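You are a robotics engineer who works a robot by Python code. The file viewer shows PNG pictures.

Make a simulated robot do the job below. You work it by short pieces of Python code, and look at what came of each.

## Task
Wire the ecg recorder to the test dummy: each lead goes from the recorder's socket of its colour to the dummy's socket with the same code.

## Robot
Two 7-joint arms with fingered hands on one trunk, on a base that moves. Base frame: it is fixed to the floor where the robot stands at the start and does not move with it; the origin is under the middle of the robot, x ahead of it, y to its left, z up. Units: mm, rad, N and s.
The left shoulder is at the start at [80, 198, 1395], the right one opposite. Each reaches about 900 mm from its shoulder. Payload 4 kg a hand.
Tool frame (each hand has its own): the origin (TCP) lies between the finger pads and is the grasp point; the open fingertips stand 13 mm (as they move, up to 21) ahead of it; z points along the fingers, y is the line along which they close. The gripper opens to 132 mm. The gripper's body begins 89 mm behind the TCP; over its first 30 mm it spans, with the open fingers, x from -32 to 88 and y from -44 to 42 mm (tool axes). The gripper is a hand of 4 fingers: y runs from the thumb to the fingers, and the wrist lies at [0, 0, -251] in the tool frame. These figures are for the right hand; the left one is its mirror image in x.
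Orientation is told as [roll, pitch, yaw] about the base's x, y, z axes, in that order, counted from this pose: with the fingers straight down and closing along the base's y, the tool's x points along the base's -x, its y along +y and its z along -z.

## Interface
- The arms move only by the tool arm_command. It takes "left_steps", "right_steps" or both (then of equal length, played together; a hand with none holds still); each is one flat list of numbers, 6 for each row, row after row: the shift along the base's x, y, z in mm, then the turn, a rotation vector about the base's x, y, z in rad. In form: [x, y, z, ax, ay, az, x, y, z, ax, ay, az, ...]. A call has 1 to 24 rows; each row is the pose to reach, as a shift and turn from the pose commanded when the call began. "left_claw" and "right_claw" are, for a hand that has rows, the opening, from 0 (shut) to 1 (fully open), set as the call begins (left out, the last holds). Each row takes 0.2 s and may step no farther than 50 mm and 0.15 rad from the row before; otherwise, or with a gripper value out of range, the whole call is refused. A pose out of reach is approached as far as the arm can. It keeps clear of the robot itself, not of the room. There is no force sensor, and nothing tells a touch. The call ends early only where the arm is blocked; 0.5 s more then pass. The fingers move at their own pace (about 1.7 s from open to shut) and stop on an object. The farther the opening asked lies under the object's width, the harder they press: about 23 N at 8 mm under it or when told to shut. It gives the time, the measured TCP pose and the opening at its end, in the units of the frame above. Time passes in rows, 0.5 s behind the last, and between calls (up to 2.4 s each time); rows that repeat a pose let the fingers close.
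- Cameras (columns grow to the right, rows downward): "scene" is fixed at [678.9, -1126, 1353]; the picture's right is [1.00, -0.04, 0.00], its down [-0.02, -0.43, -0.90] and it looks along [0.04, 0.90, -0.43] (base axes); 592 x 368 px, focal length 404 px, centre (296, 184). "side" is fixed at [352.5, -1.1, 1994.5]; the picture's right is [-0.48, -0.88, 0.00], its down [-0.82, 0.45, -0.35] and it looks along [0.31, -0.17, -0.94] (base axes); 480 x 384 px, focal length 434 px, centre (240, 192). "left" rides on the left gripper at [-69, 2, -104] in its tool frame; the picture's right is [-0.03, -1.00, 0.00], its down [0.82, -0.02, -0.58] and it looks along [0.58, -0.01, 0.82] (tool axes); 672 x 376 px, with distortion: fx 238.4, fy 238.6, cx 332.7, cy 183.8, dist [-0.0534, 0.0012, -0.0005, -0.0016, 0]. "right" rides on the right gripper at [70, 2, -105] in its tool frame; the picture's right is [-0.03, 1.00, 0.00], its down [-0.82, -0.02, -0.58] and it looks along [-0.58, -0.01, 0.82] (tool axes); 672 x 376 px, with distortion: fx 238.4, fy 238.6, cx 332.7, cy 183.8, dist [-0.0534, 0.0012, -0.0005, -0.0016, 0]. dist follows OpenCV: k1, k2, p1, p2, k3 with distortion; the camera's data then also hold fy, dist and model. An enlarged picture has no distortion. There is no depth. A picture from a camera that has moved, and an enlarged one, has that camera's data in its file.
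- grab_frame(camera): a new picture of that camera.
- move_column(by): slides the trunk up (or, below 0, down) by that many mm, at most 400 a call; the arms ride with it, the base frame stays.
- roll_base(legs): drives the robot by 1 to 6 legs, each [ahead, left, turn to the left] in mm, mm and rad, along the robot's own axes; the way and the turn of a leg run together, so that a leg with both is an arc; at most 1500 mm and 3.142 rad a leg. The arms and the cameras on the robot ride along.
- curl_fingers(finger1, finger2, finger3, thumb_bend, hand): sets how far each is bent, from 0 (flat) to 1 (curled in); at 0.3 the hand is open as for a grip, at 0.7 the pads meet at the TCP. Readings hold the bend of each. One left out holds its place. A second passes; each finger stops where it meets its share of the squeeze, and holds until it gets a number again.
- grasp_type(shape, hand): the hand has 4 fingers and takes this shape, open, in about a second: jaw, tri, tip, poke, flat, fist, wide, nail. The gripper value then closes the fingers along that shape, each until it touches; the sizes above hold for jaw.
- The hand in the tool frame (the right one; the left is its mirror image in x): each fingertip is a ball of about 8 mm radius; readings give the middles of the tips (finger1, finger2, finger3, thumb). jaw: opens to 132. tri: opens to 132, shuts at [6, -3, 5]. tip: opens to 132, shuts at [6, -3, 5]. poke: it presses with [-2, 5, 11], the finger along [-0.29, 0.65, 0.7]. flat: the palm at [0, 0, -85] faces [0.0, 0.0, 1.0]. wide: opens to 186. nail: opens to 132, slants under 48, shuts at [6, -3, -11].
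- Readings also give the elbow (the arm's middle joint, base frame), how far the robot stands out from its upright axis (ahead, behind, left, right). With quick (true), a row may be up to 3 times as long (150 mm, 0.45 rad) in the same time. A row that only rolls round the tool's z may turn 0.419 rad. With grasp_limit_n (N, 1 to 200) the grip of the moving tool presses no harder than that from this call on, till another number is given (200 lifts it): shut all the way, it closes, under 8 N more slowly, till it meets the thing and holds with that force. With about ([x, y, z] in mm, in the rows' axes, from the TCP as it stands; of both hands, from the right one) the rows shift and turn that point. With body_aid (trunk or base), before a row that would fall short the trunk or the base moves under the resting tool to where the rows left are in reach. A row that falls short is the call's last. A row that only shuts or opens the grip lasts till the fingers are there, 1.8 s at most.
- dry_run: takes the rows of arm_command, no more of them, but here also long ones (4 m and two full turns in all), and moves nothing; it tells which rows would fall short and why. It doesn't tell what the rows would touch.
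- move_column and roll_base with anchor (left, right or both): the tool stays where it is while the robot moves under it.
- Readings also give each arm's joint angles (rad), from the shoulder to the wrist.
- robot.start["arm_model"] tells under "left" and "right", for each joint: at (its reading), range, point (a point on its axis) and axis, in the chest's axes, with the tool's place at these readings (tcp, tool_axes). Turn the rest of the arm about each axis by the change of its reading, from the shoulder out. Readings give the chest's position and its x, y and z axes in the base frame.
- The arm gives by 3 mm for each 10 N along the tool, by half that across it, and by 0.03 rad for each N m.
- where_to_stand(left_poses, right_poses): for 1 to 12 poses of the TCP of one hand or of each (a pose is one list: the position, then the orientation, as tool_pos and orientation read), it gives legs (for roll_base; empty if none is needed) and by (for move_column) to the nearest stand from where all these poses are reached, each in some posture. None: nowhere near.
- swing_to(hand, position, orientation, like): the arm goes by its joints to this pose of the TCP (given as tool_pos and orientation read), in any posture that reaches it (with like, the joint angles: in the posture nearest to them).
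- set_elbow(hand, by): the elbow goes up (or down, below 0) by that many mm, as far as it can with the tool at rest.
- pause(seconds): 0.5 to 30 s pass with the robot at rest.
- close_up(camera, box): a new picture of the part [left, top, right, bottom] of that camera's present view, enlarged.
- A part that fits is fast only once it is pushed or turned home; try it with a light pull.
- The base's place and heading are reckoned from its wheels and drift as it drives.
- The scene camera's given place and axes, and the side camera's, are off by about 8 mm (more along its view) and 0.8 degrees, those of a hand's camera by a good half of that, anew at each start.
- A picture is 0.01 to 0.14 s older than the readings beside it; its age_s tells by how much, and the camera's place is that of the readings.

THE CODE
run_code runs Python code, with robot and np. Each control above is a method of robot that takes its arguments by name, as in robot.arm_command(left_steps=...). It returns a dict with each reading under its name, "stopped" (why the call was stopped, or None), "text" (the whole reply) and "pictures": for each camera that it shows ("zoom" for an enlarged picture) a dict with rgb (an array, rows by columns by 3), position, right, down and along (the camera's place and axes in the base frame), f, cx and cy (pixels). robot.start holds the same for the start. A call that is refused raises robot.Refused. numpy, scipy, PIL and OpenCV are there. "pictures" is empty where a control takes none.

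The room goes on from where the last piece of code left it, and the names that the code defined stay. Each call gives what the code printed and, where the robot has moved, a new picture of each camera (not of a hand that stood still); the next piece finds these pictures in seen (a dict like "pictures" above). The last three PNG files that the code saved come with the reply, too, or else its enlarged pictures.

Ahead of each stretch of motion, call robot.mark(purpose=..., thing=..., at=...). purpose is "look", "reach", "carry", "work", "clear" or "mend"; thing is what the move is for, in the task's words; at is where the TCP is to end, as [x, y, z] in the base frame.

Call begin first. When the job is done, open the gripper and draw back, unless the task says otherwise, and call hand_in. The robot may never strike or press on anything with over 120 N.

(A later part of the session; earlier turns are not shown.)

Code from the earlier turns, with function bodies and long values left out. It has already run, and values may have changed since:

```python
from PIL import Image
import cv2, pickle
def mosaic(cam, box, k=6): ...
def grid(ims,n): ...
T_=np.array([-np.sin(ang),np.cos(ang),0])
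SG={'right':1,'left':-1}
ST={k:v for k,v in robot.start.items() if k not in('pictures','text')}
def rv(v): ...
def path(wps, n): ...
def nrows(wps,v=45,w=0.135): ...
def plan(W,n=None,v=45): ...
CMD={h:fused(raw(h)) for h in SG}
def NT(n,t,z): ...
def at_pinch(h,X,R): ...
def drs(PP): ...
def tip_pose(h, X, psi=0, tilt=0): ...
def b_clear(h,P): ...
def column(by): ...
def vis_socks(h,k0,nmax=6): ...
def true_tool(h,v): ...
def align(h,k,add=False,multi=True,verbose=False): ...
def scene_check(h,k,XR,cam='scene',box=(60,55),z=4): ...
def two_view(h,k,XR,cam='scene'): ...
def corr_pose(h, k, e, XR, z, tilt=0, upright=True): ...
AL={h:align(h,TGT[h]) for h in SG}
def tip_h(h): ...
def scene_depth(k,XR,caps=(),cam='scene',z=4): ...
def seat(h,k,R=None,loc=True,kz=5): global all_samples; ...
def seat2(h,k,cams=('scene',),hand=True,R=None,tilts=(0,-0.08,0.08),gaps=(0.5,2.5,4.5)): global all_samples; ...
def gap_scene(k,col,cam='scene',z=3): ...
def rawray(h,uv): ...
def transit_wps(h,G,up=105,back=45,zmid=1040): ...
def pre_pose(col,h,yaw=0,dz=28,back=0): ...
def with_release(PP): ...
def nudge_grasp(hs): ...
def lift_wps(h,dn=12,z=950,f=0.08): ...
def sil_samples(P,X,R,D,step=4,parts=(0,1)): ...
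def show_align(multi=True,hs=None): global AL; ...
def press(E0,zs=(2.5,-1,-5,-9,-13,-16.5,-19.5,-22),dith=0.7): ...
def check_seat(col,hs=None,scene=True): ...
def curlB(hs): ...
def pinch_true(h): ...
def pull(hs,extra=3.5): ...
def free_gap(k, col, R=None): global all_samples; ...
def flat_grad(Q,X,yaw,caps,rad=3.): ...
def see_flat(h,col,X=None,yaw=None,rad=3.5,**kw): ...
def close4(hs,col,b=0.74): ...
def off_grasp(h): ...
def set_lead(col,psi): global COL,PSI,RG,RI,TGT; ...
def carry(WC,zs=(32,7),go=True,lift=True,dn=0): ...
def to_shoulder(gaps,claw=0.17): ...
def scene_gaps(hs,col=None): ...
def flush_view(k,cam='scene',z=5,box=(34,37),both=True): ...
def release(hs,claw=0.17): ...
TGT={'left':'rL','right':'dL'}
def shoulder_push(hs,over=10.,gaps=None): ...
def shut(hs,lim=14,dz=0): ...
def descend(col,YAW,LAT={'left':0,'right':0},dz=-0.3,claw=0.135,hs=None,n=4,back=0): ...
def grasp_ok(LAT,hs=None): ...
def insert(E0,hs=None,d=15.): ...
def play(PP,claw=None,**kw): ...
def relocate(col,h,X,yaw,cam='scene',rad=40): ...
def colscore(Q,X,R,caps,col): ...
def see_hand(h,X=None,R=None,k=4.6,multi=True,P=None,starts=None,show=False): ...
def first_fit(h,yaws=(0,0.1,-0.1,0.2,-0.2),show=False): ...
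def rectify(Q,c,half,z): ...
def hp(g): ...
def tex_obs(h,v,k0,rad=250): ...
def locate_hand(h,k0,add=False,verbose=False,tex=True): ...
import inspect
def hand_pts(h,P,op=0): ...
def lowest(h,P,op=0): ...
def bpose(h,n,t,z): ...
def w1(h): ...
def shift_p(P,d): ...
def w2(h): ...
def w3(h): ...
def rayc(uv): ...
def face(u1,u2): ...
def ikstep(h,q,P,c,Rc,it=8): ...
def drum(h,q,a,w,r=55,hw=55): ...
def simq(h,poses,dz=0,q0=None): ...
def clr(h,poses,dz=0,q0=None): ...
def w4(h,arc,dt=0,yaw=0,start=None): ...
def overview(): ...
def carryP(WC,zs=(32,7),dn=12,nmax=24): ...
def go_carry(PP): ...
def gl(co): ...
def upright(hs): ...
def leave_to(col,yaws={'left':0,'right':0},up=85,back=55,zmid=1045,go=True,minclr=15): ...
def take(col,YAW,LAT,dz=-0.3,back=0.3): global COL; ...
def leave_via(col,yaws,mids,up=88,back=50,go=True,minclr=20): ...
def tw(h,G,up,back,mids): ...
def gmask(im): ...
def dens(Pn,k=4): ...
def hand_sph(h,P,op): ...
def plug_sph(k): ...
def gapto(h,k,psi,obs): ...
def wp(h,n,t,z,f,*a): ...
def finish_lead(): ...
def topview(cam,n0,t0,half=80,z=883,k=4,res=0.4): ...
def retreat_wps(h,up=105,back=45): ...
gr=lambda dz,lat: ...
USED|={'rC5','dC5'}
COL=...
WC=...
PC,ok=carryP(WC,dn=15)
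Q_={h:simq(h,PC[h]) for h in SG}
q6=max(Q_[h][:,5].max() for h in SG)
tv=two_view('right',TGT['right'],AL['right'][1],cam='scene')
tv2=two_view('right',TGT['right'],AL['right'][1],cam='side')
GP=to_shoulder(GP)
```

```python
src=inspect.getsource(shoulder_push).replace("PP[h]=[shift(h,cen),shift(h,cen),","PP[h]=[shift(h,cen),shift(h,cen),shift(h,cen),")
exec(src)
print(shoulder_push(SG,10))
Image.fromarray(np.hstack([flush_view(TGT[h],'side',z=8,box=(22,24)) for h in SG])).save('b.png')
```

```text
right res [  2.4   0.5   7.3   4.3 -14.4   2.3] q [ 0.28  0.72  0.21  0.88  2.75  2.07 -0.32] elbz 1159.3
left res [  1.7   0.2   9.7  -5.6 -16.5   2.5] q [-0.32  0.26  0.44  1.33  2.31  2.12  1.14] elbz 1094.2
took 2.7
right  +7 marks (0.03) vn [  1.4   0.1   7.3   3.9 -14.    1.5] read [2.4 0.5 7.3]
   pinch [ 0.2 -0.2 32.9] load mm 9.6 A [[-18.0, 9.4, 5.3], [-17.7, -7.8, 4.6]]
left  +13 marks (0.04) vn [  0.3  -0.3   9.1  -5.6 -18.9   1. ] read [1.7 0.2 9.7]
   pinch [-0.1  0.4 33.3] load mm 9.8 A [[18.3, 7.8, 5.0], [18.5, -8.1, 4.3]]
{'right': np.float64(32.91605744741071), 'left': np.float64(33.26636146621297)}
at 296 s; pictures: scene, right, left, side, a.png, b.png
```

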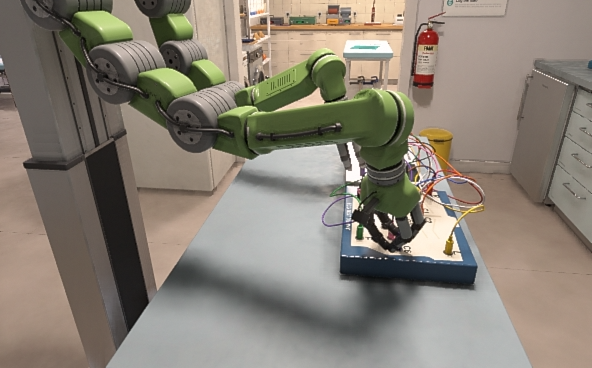

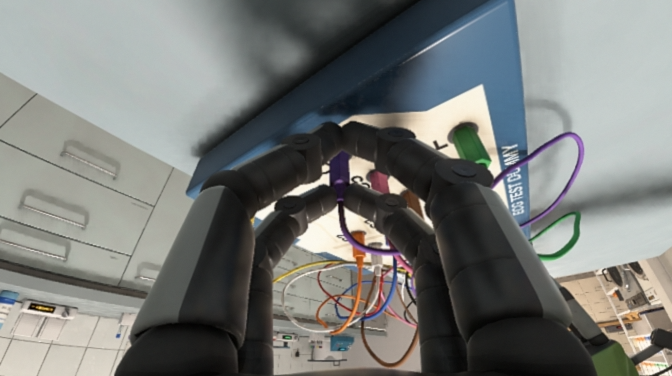

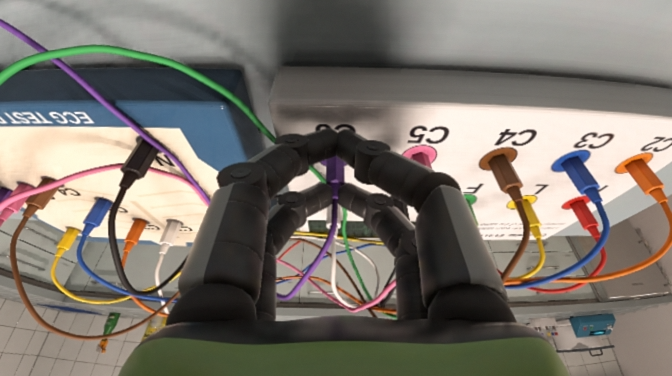

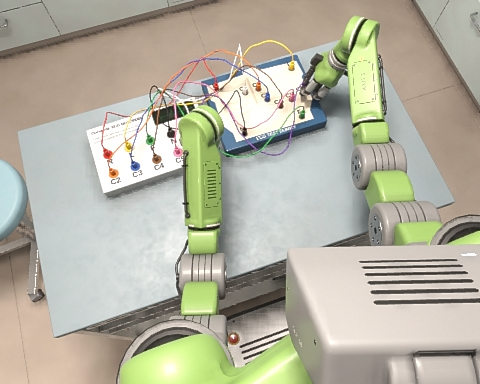

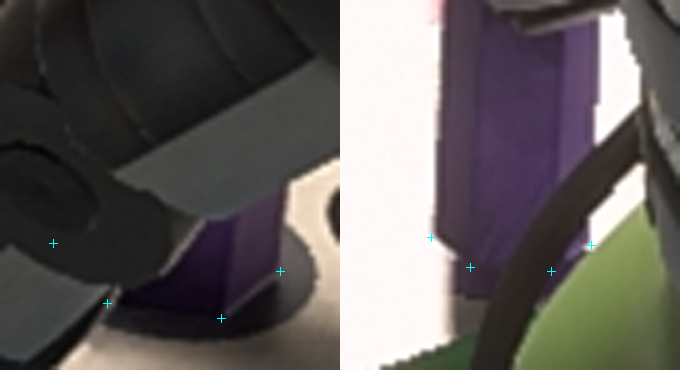

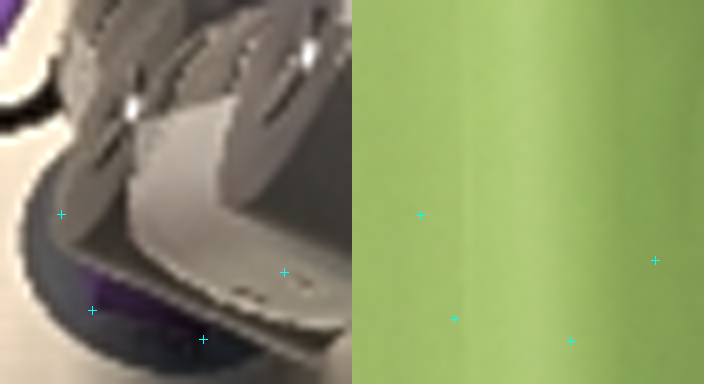

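```python
USED|={'rC6','dC6'}
print(finish_lead())
```

```text
right res [ 2.9  1.  -1.9  4.1  1.2  1. ] q [ 0.28  0.7   0.23  0.89  2.72  2.11 -0.33] elbz 1159.3
left res [ 1.5 -0.3 -1.4  0.8  2.7  1.4] q [-0.32  0.25  0.46  1.32  2.29  2.16  1.11] elbz 1094.3
right  +1 marks (0.02) vn [ 1.6 -0.3 -2.6  3.8  1.1  1.6] read [ 2.9  1.  -1.9]
   arm held back by 0.4 pinch z 34.8
left  +15 marks (0.04) vn [-0.  -0.4 -1.8  0.9  0.7  1.3] read [ 1.5 -0.3 -1.4]
   arm held back by 1.1 pinch z 34.3
None
at 298 s; pictures: scene, side, b.png
```

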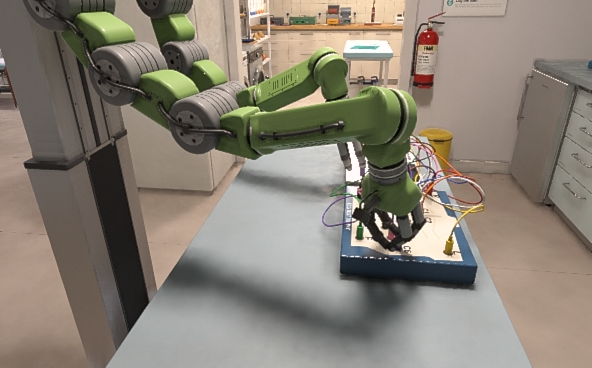

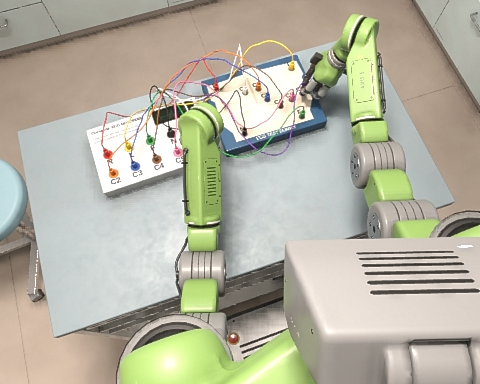

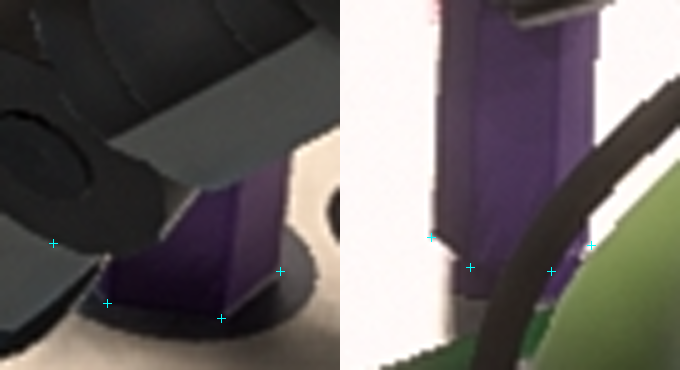

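```python
release(SG); print(check_seat(COL,list(SG),scene=False))
a=robot.close_up(camera='right',box=[300,150,580,307])['pictures']['zoom']['rgb']
b=robot.close_up(camera='left',box=[160,170,440,327])['pictures']['zoom']['rgb']
c_=robot.close_up(camera='side',box=[250,60,360,148])['pictures']['zoom']['rgb']
Image.fromarray(np.hstack([a[:376],b[:376],c_[:376]])).save('b.png')
```

```text
right open 23.0
left open 22.1
right dC6 +7 marks (0.03) vn [ 0.4 -0.  -1.1  1.6 -0.6  1.1] read [ 1.4  0.6 -1.5]
   SEAT dC6 gap 0.14 tilt [0.008, 0.01] inl 167 169 [(0.1, 167), (0.4, 146), (-0.8, 131), (2.3, 94), (4.8, 63)] pinch (n,t,z) [-0.8 -0.7 35.1]
   tips [16.1 27.1 27.1 16.2]
left rC6 +17 marks (0.04) vn [-1.4 -0.6  0.5  0.2 -1.4  0.8] read [-0.9 -0.8  0.2]
   SEAT rC6 gap 0.21 tilt [0.017, -0.0] inl 148 170 [(0.2, 148), (0.9, 129), (2.6, 108), (3.6, 93), (5.3, 73)] pinch (n,t,z) [-1.   0.7 34.9]
   tips [15.9 27.2 26.6 16.3]
{'right': np.float64(0.1405914588435735), 'left': np.float64(0.2113081234698484)}
at 299 s; pictures: scene, right, left, side, a.png, b.png
```

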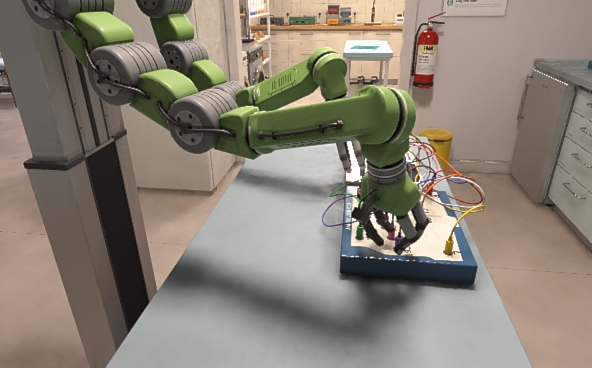

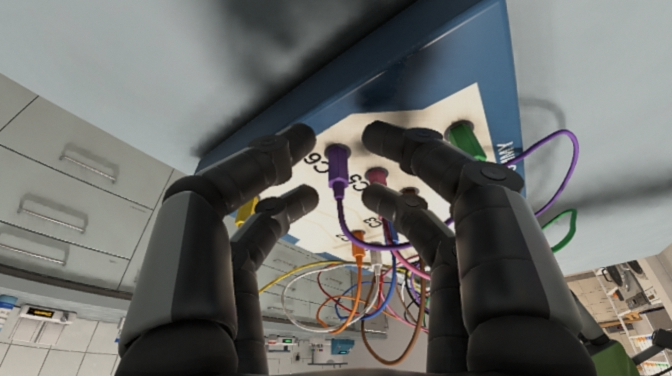

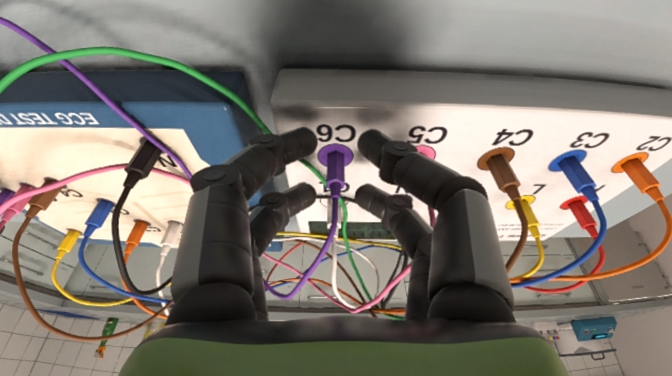

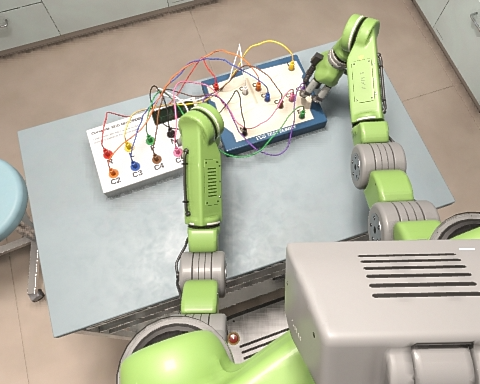

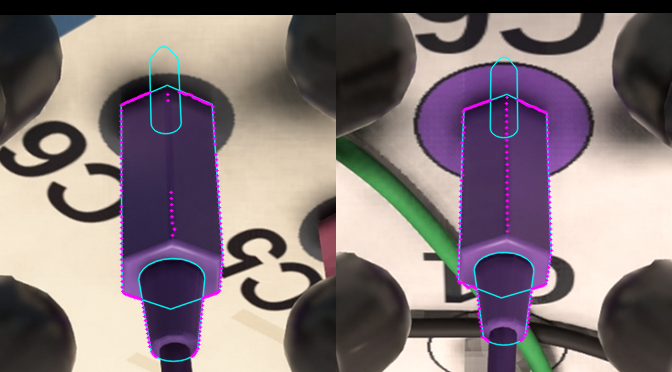

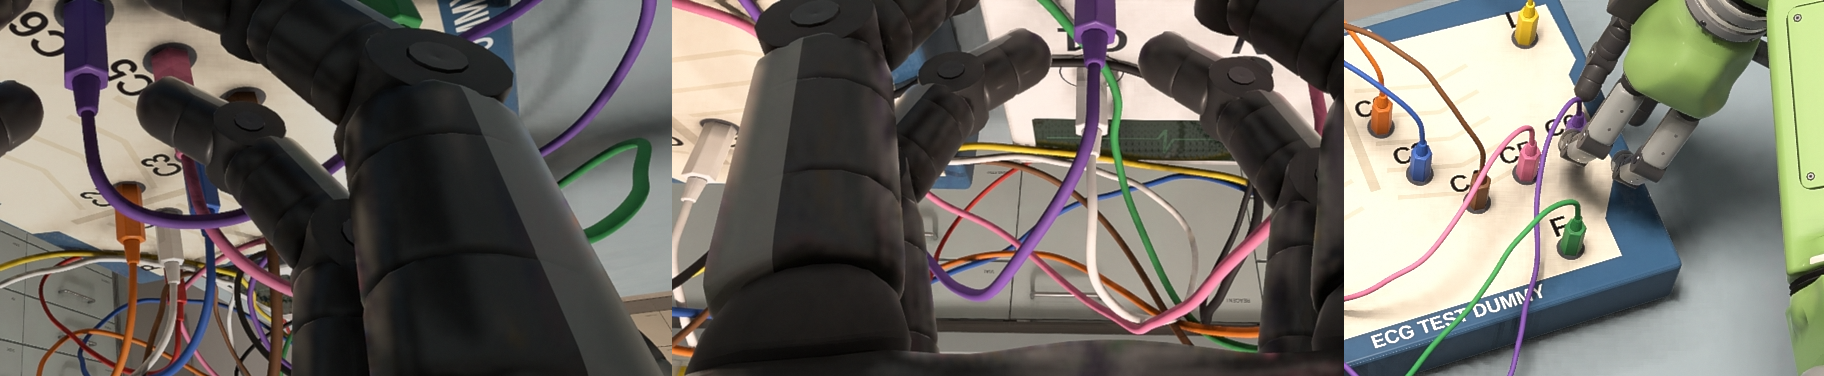

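```python
STRAIGHT={}
W1={h:retreat_wps(h,92,50) for h in SG}; PA=plan(W1,n=3)
END={'left':(745,90,1045,0.25),'right':(770,-450,1045,0.2)}
W2={h:[W1[h][-1],at_pinch(h,NT(*END[h][:3]),rv(-END[h][3]*T_)@W1[h][-1][1])] for h in SG}
n_=max(nrows(w,32) for w in W2.values()); PB={h:path(W2[h],n_) for h in SG}
ALLP={h:PA[h]+PB[h] for h in SG}; d=drs(ALLP); print(d,n_)
for h in SG: print(h,clr(h,ALLP[h]),simq(h,ALLP[h])[:,5].round(2).tolist(),[round(lowest(h,P,132)) for P in PB[h]],max(np.linalg.norm(b[0]-a[0]) for a,b in zip([CMD[h]]+ALLP[h],ALLP[h])))
if 'every row' in d[0] and min(min(clr(h,ALLP[h])) for h in SG)>=20 and max(simq(h,ALLP[h])[:,5].max() for h in SG)<2.8:
    robot.mark(purpose='clear',thing='purple lead',at=PB['right'][-1][0].round().tolist())
    if not play(PA).get('bad'): play(PB,claw={h:1.0 for h in SG})
    print(ST['left_grip_width'],ST['right_grip_width'])
```

```text
['every row is in reach'] 6
right [208, 207, 203, 188, 170, 150, 131, 114, 101] [2.24, 2.4, 2.54, 2.6, 2.66, 2.7, 2.74, 2.76, 2.77] [1031, 1026, 1022, 1018, 1014, 1010] 38.98143486381912
left [116, 107, 94, 84, 73, 64, 56, 50, 45] [2.29, 2.47, 2.63, 2.61, 2.58, 2.53, 2.46, 2.38, 2.31] [1030, 1027, 1025, 1022, 1020, 1018] 38.98143486381909
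right res [-0.2  0.4 -1.3  2.7 -0.7  0.3] q [ 0.37  0.64  0.48  0.92  2.46  2.53 -0.63] elbz 1184.2
left res [-1.8  0.8  1.4  0.9 -0.4  1.4] q [-0.36  0.06  0.84  1.38  1.92  2.64  0.77] elbz 1117.0
right res [ 0.3  1.5 -1.7  4.4 -0.6 -1.3] q [ 0.7   0.01  0.86  1.34  2.44  2.75 -1.03] elbz 1109.7
left res [-0.6  0.2  0.6 -2.3 -3.   0.5] q [-0.19 -0.42  0.68  2.13  2.19  2.31  0.86] elbz 1051.3
130.8 129.9
at 302 s; pictures: scene, right, left, side
```

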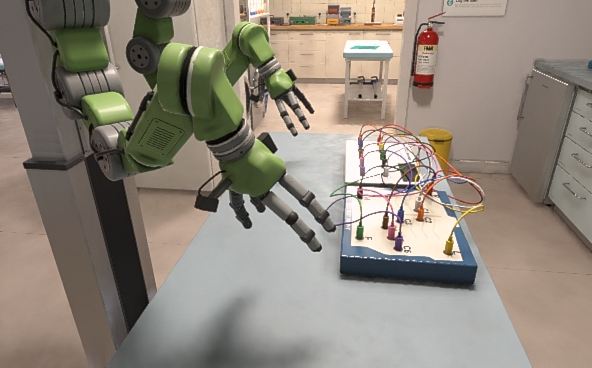

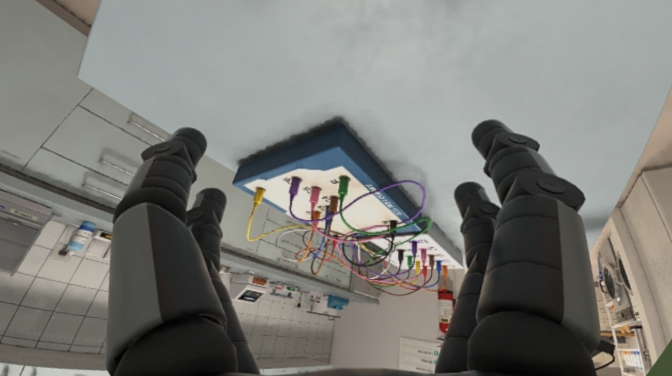

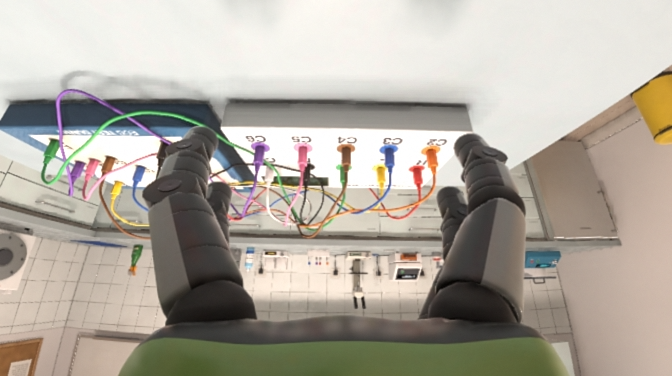

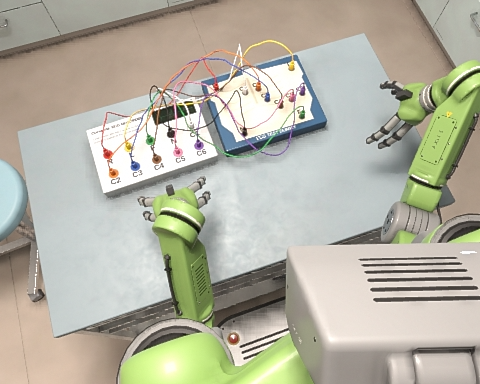

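```python
codes=['R','L','F','N','C1','C2','C3','C4','C5','C6']
def tile(k,cam):
    im=flush_view(k,cam,z=4,box=(30,32)) if cam=='scene' else flush_view(k,cam,z=6,box=(20,21))
    im=cv2.resize(im,(240,256)); cv2.putText(im,k,(4,18),0,0.6,(0,255,0),2); return im
Image.fromarray(grid([tile(b+c_,'scene') for b in 'dr' for c_ in codes],5)).save('a.png')
Image.fromarray(grid([tile(b+c_,'side') for b in 'dr' for c_ in codes],5)).save('b.png')
Image.fromarray(mosaic('side',[80,30,340,222],4)['rgb'][:760,:1040]).save('c.png')
```

```text
at 302 s; pictures: a.png, b.png, c.png
```

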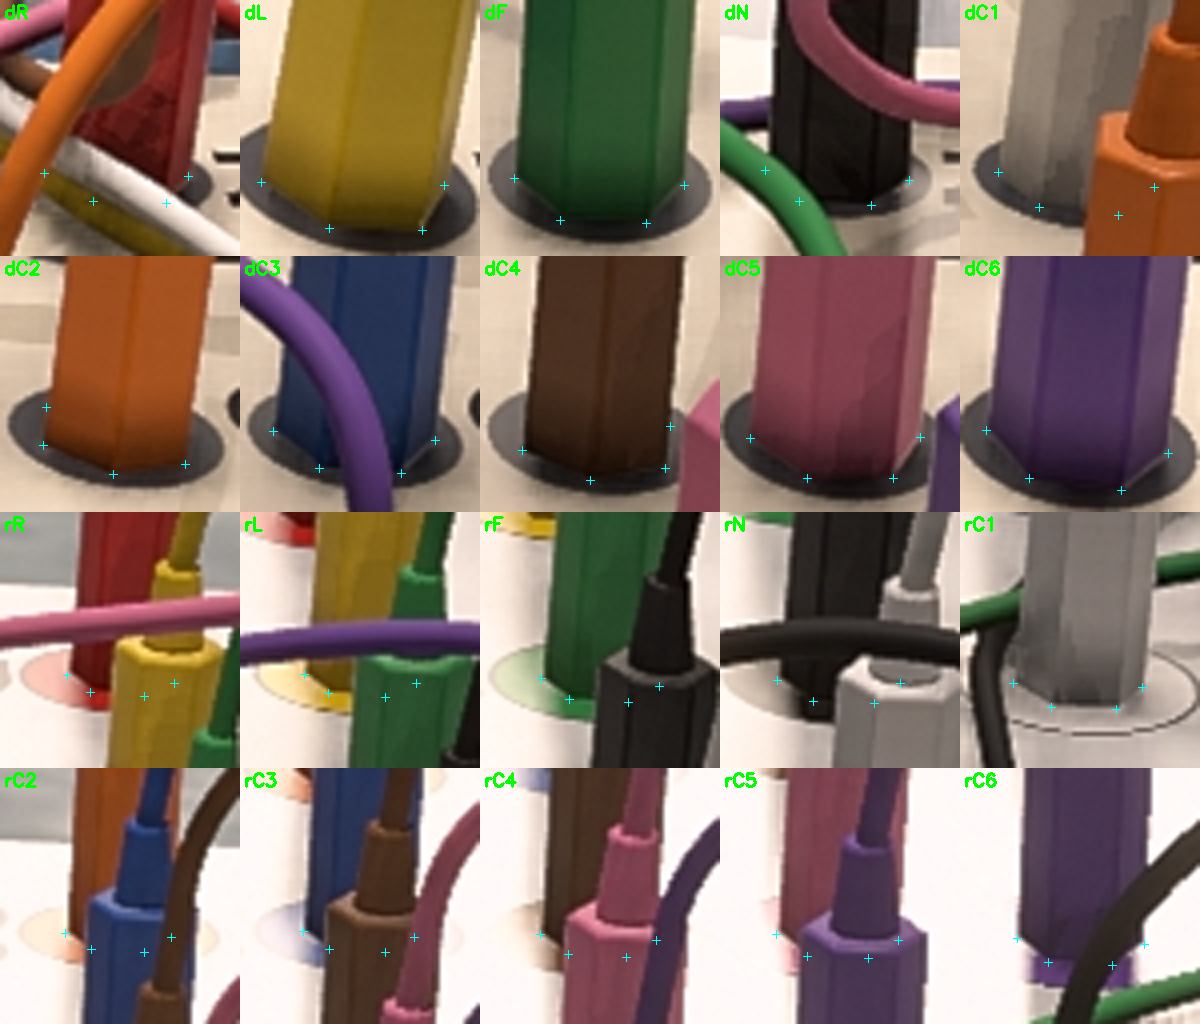

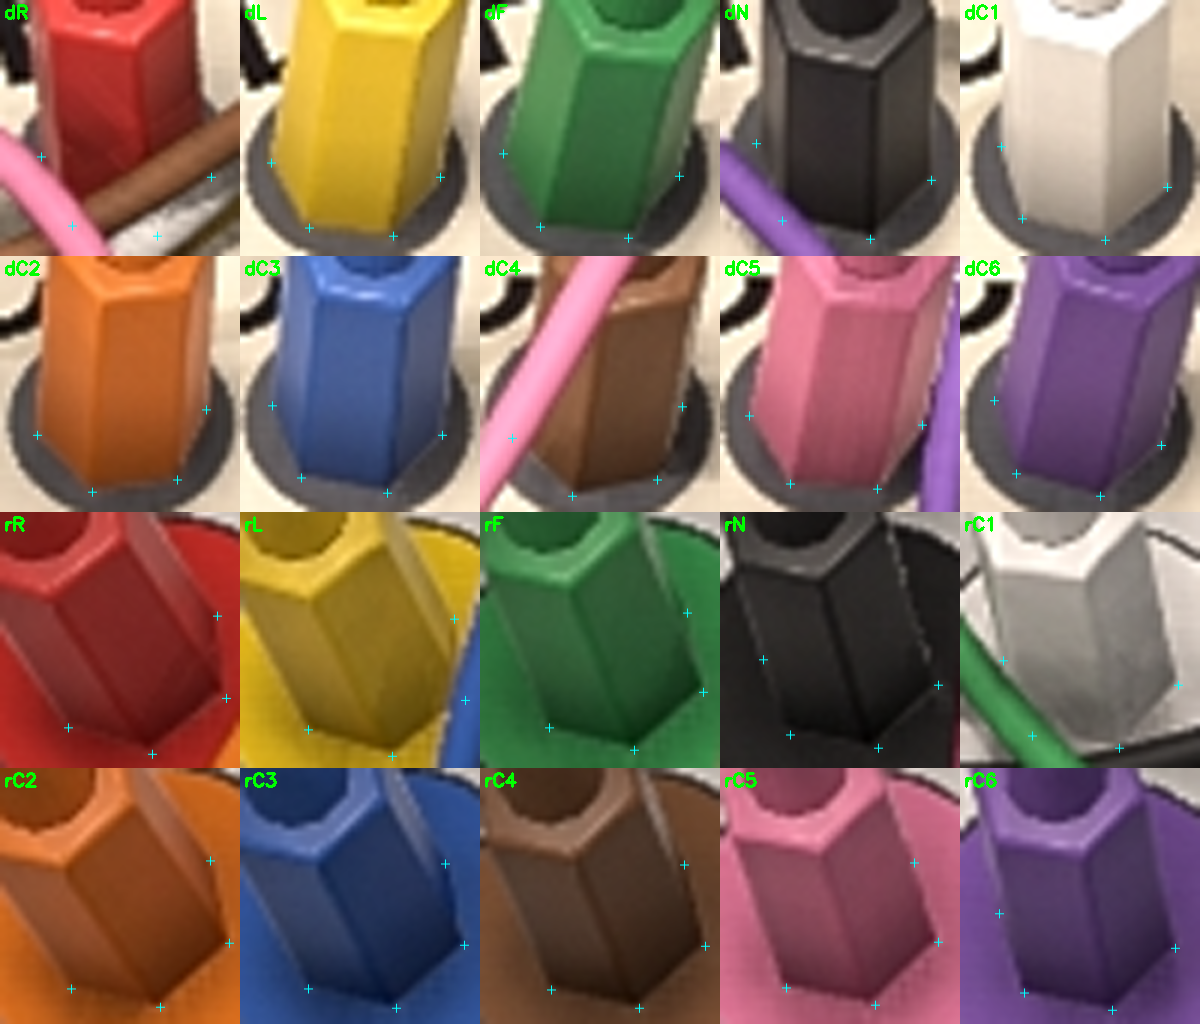

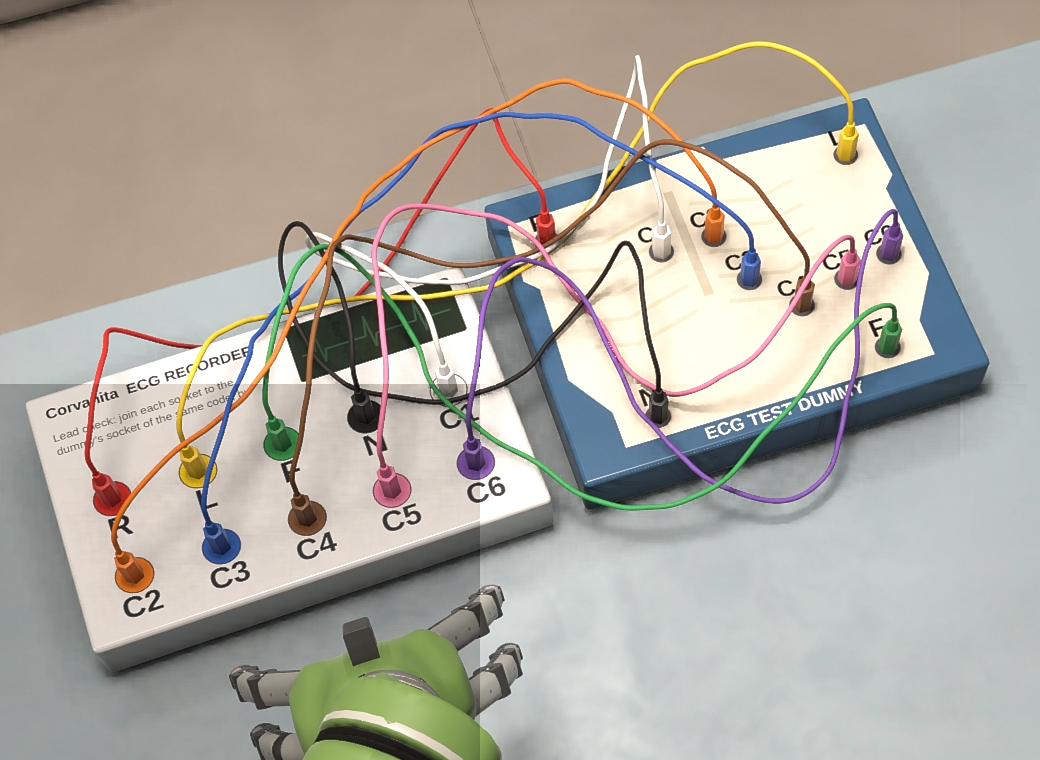

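Request:
hand_in()

```text
Handed in.
```

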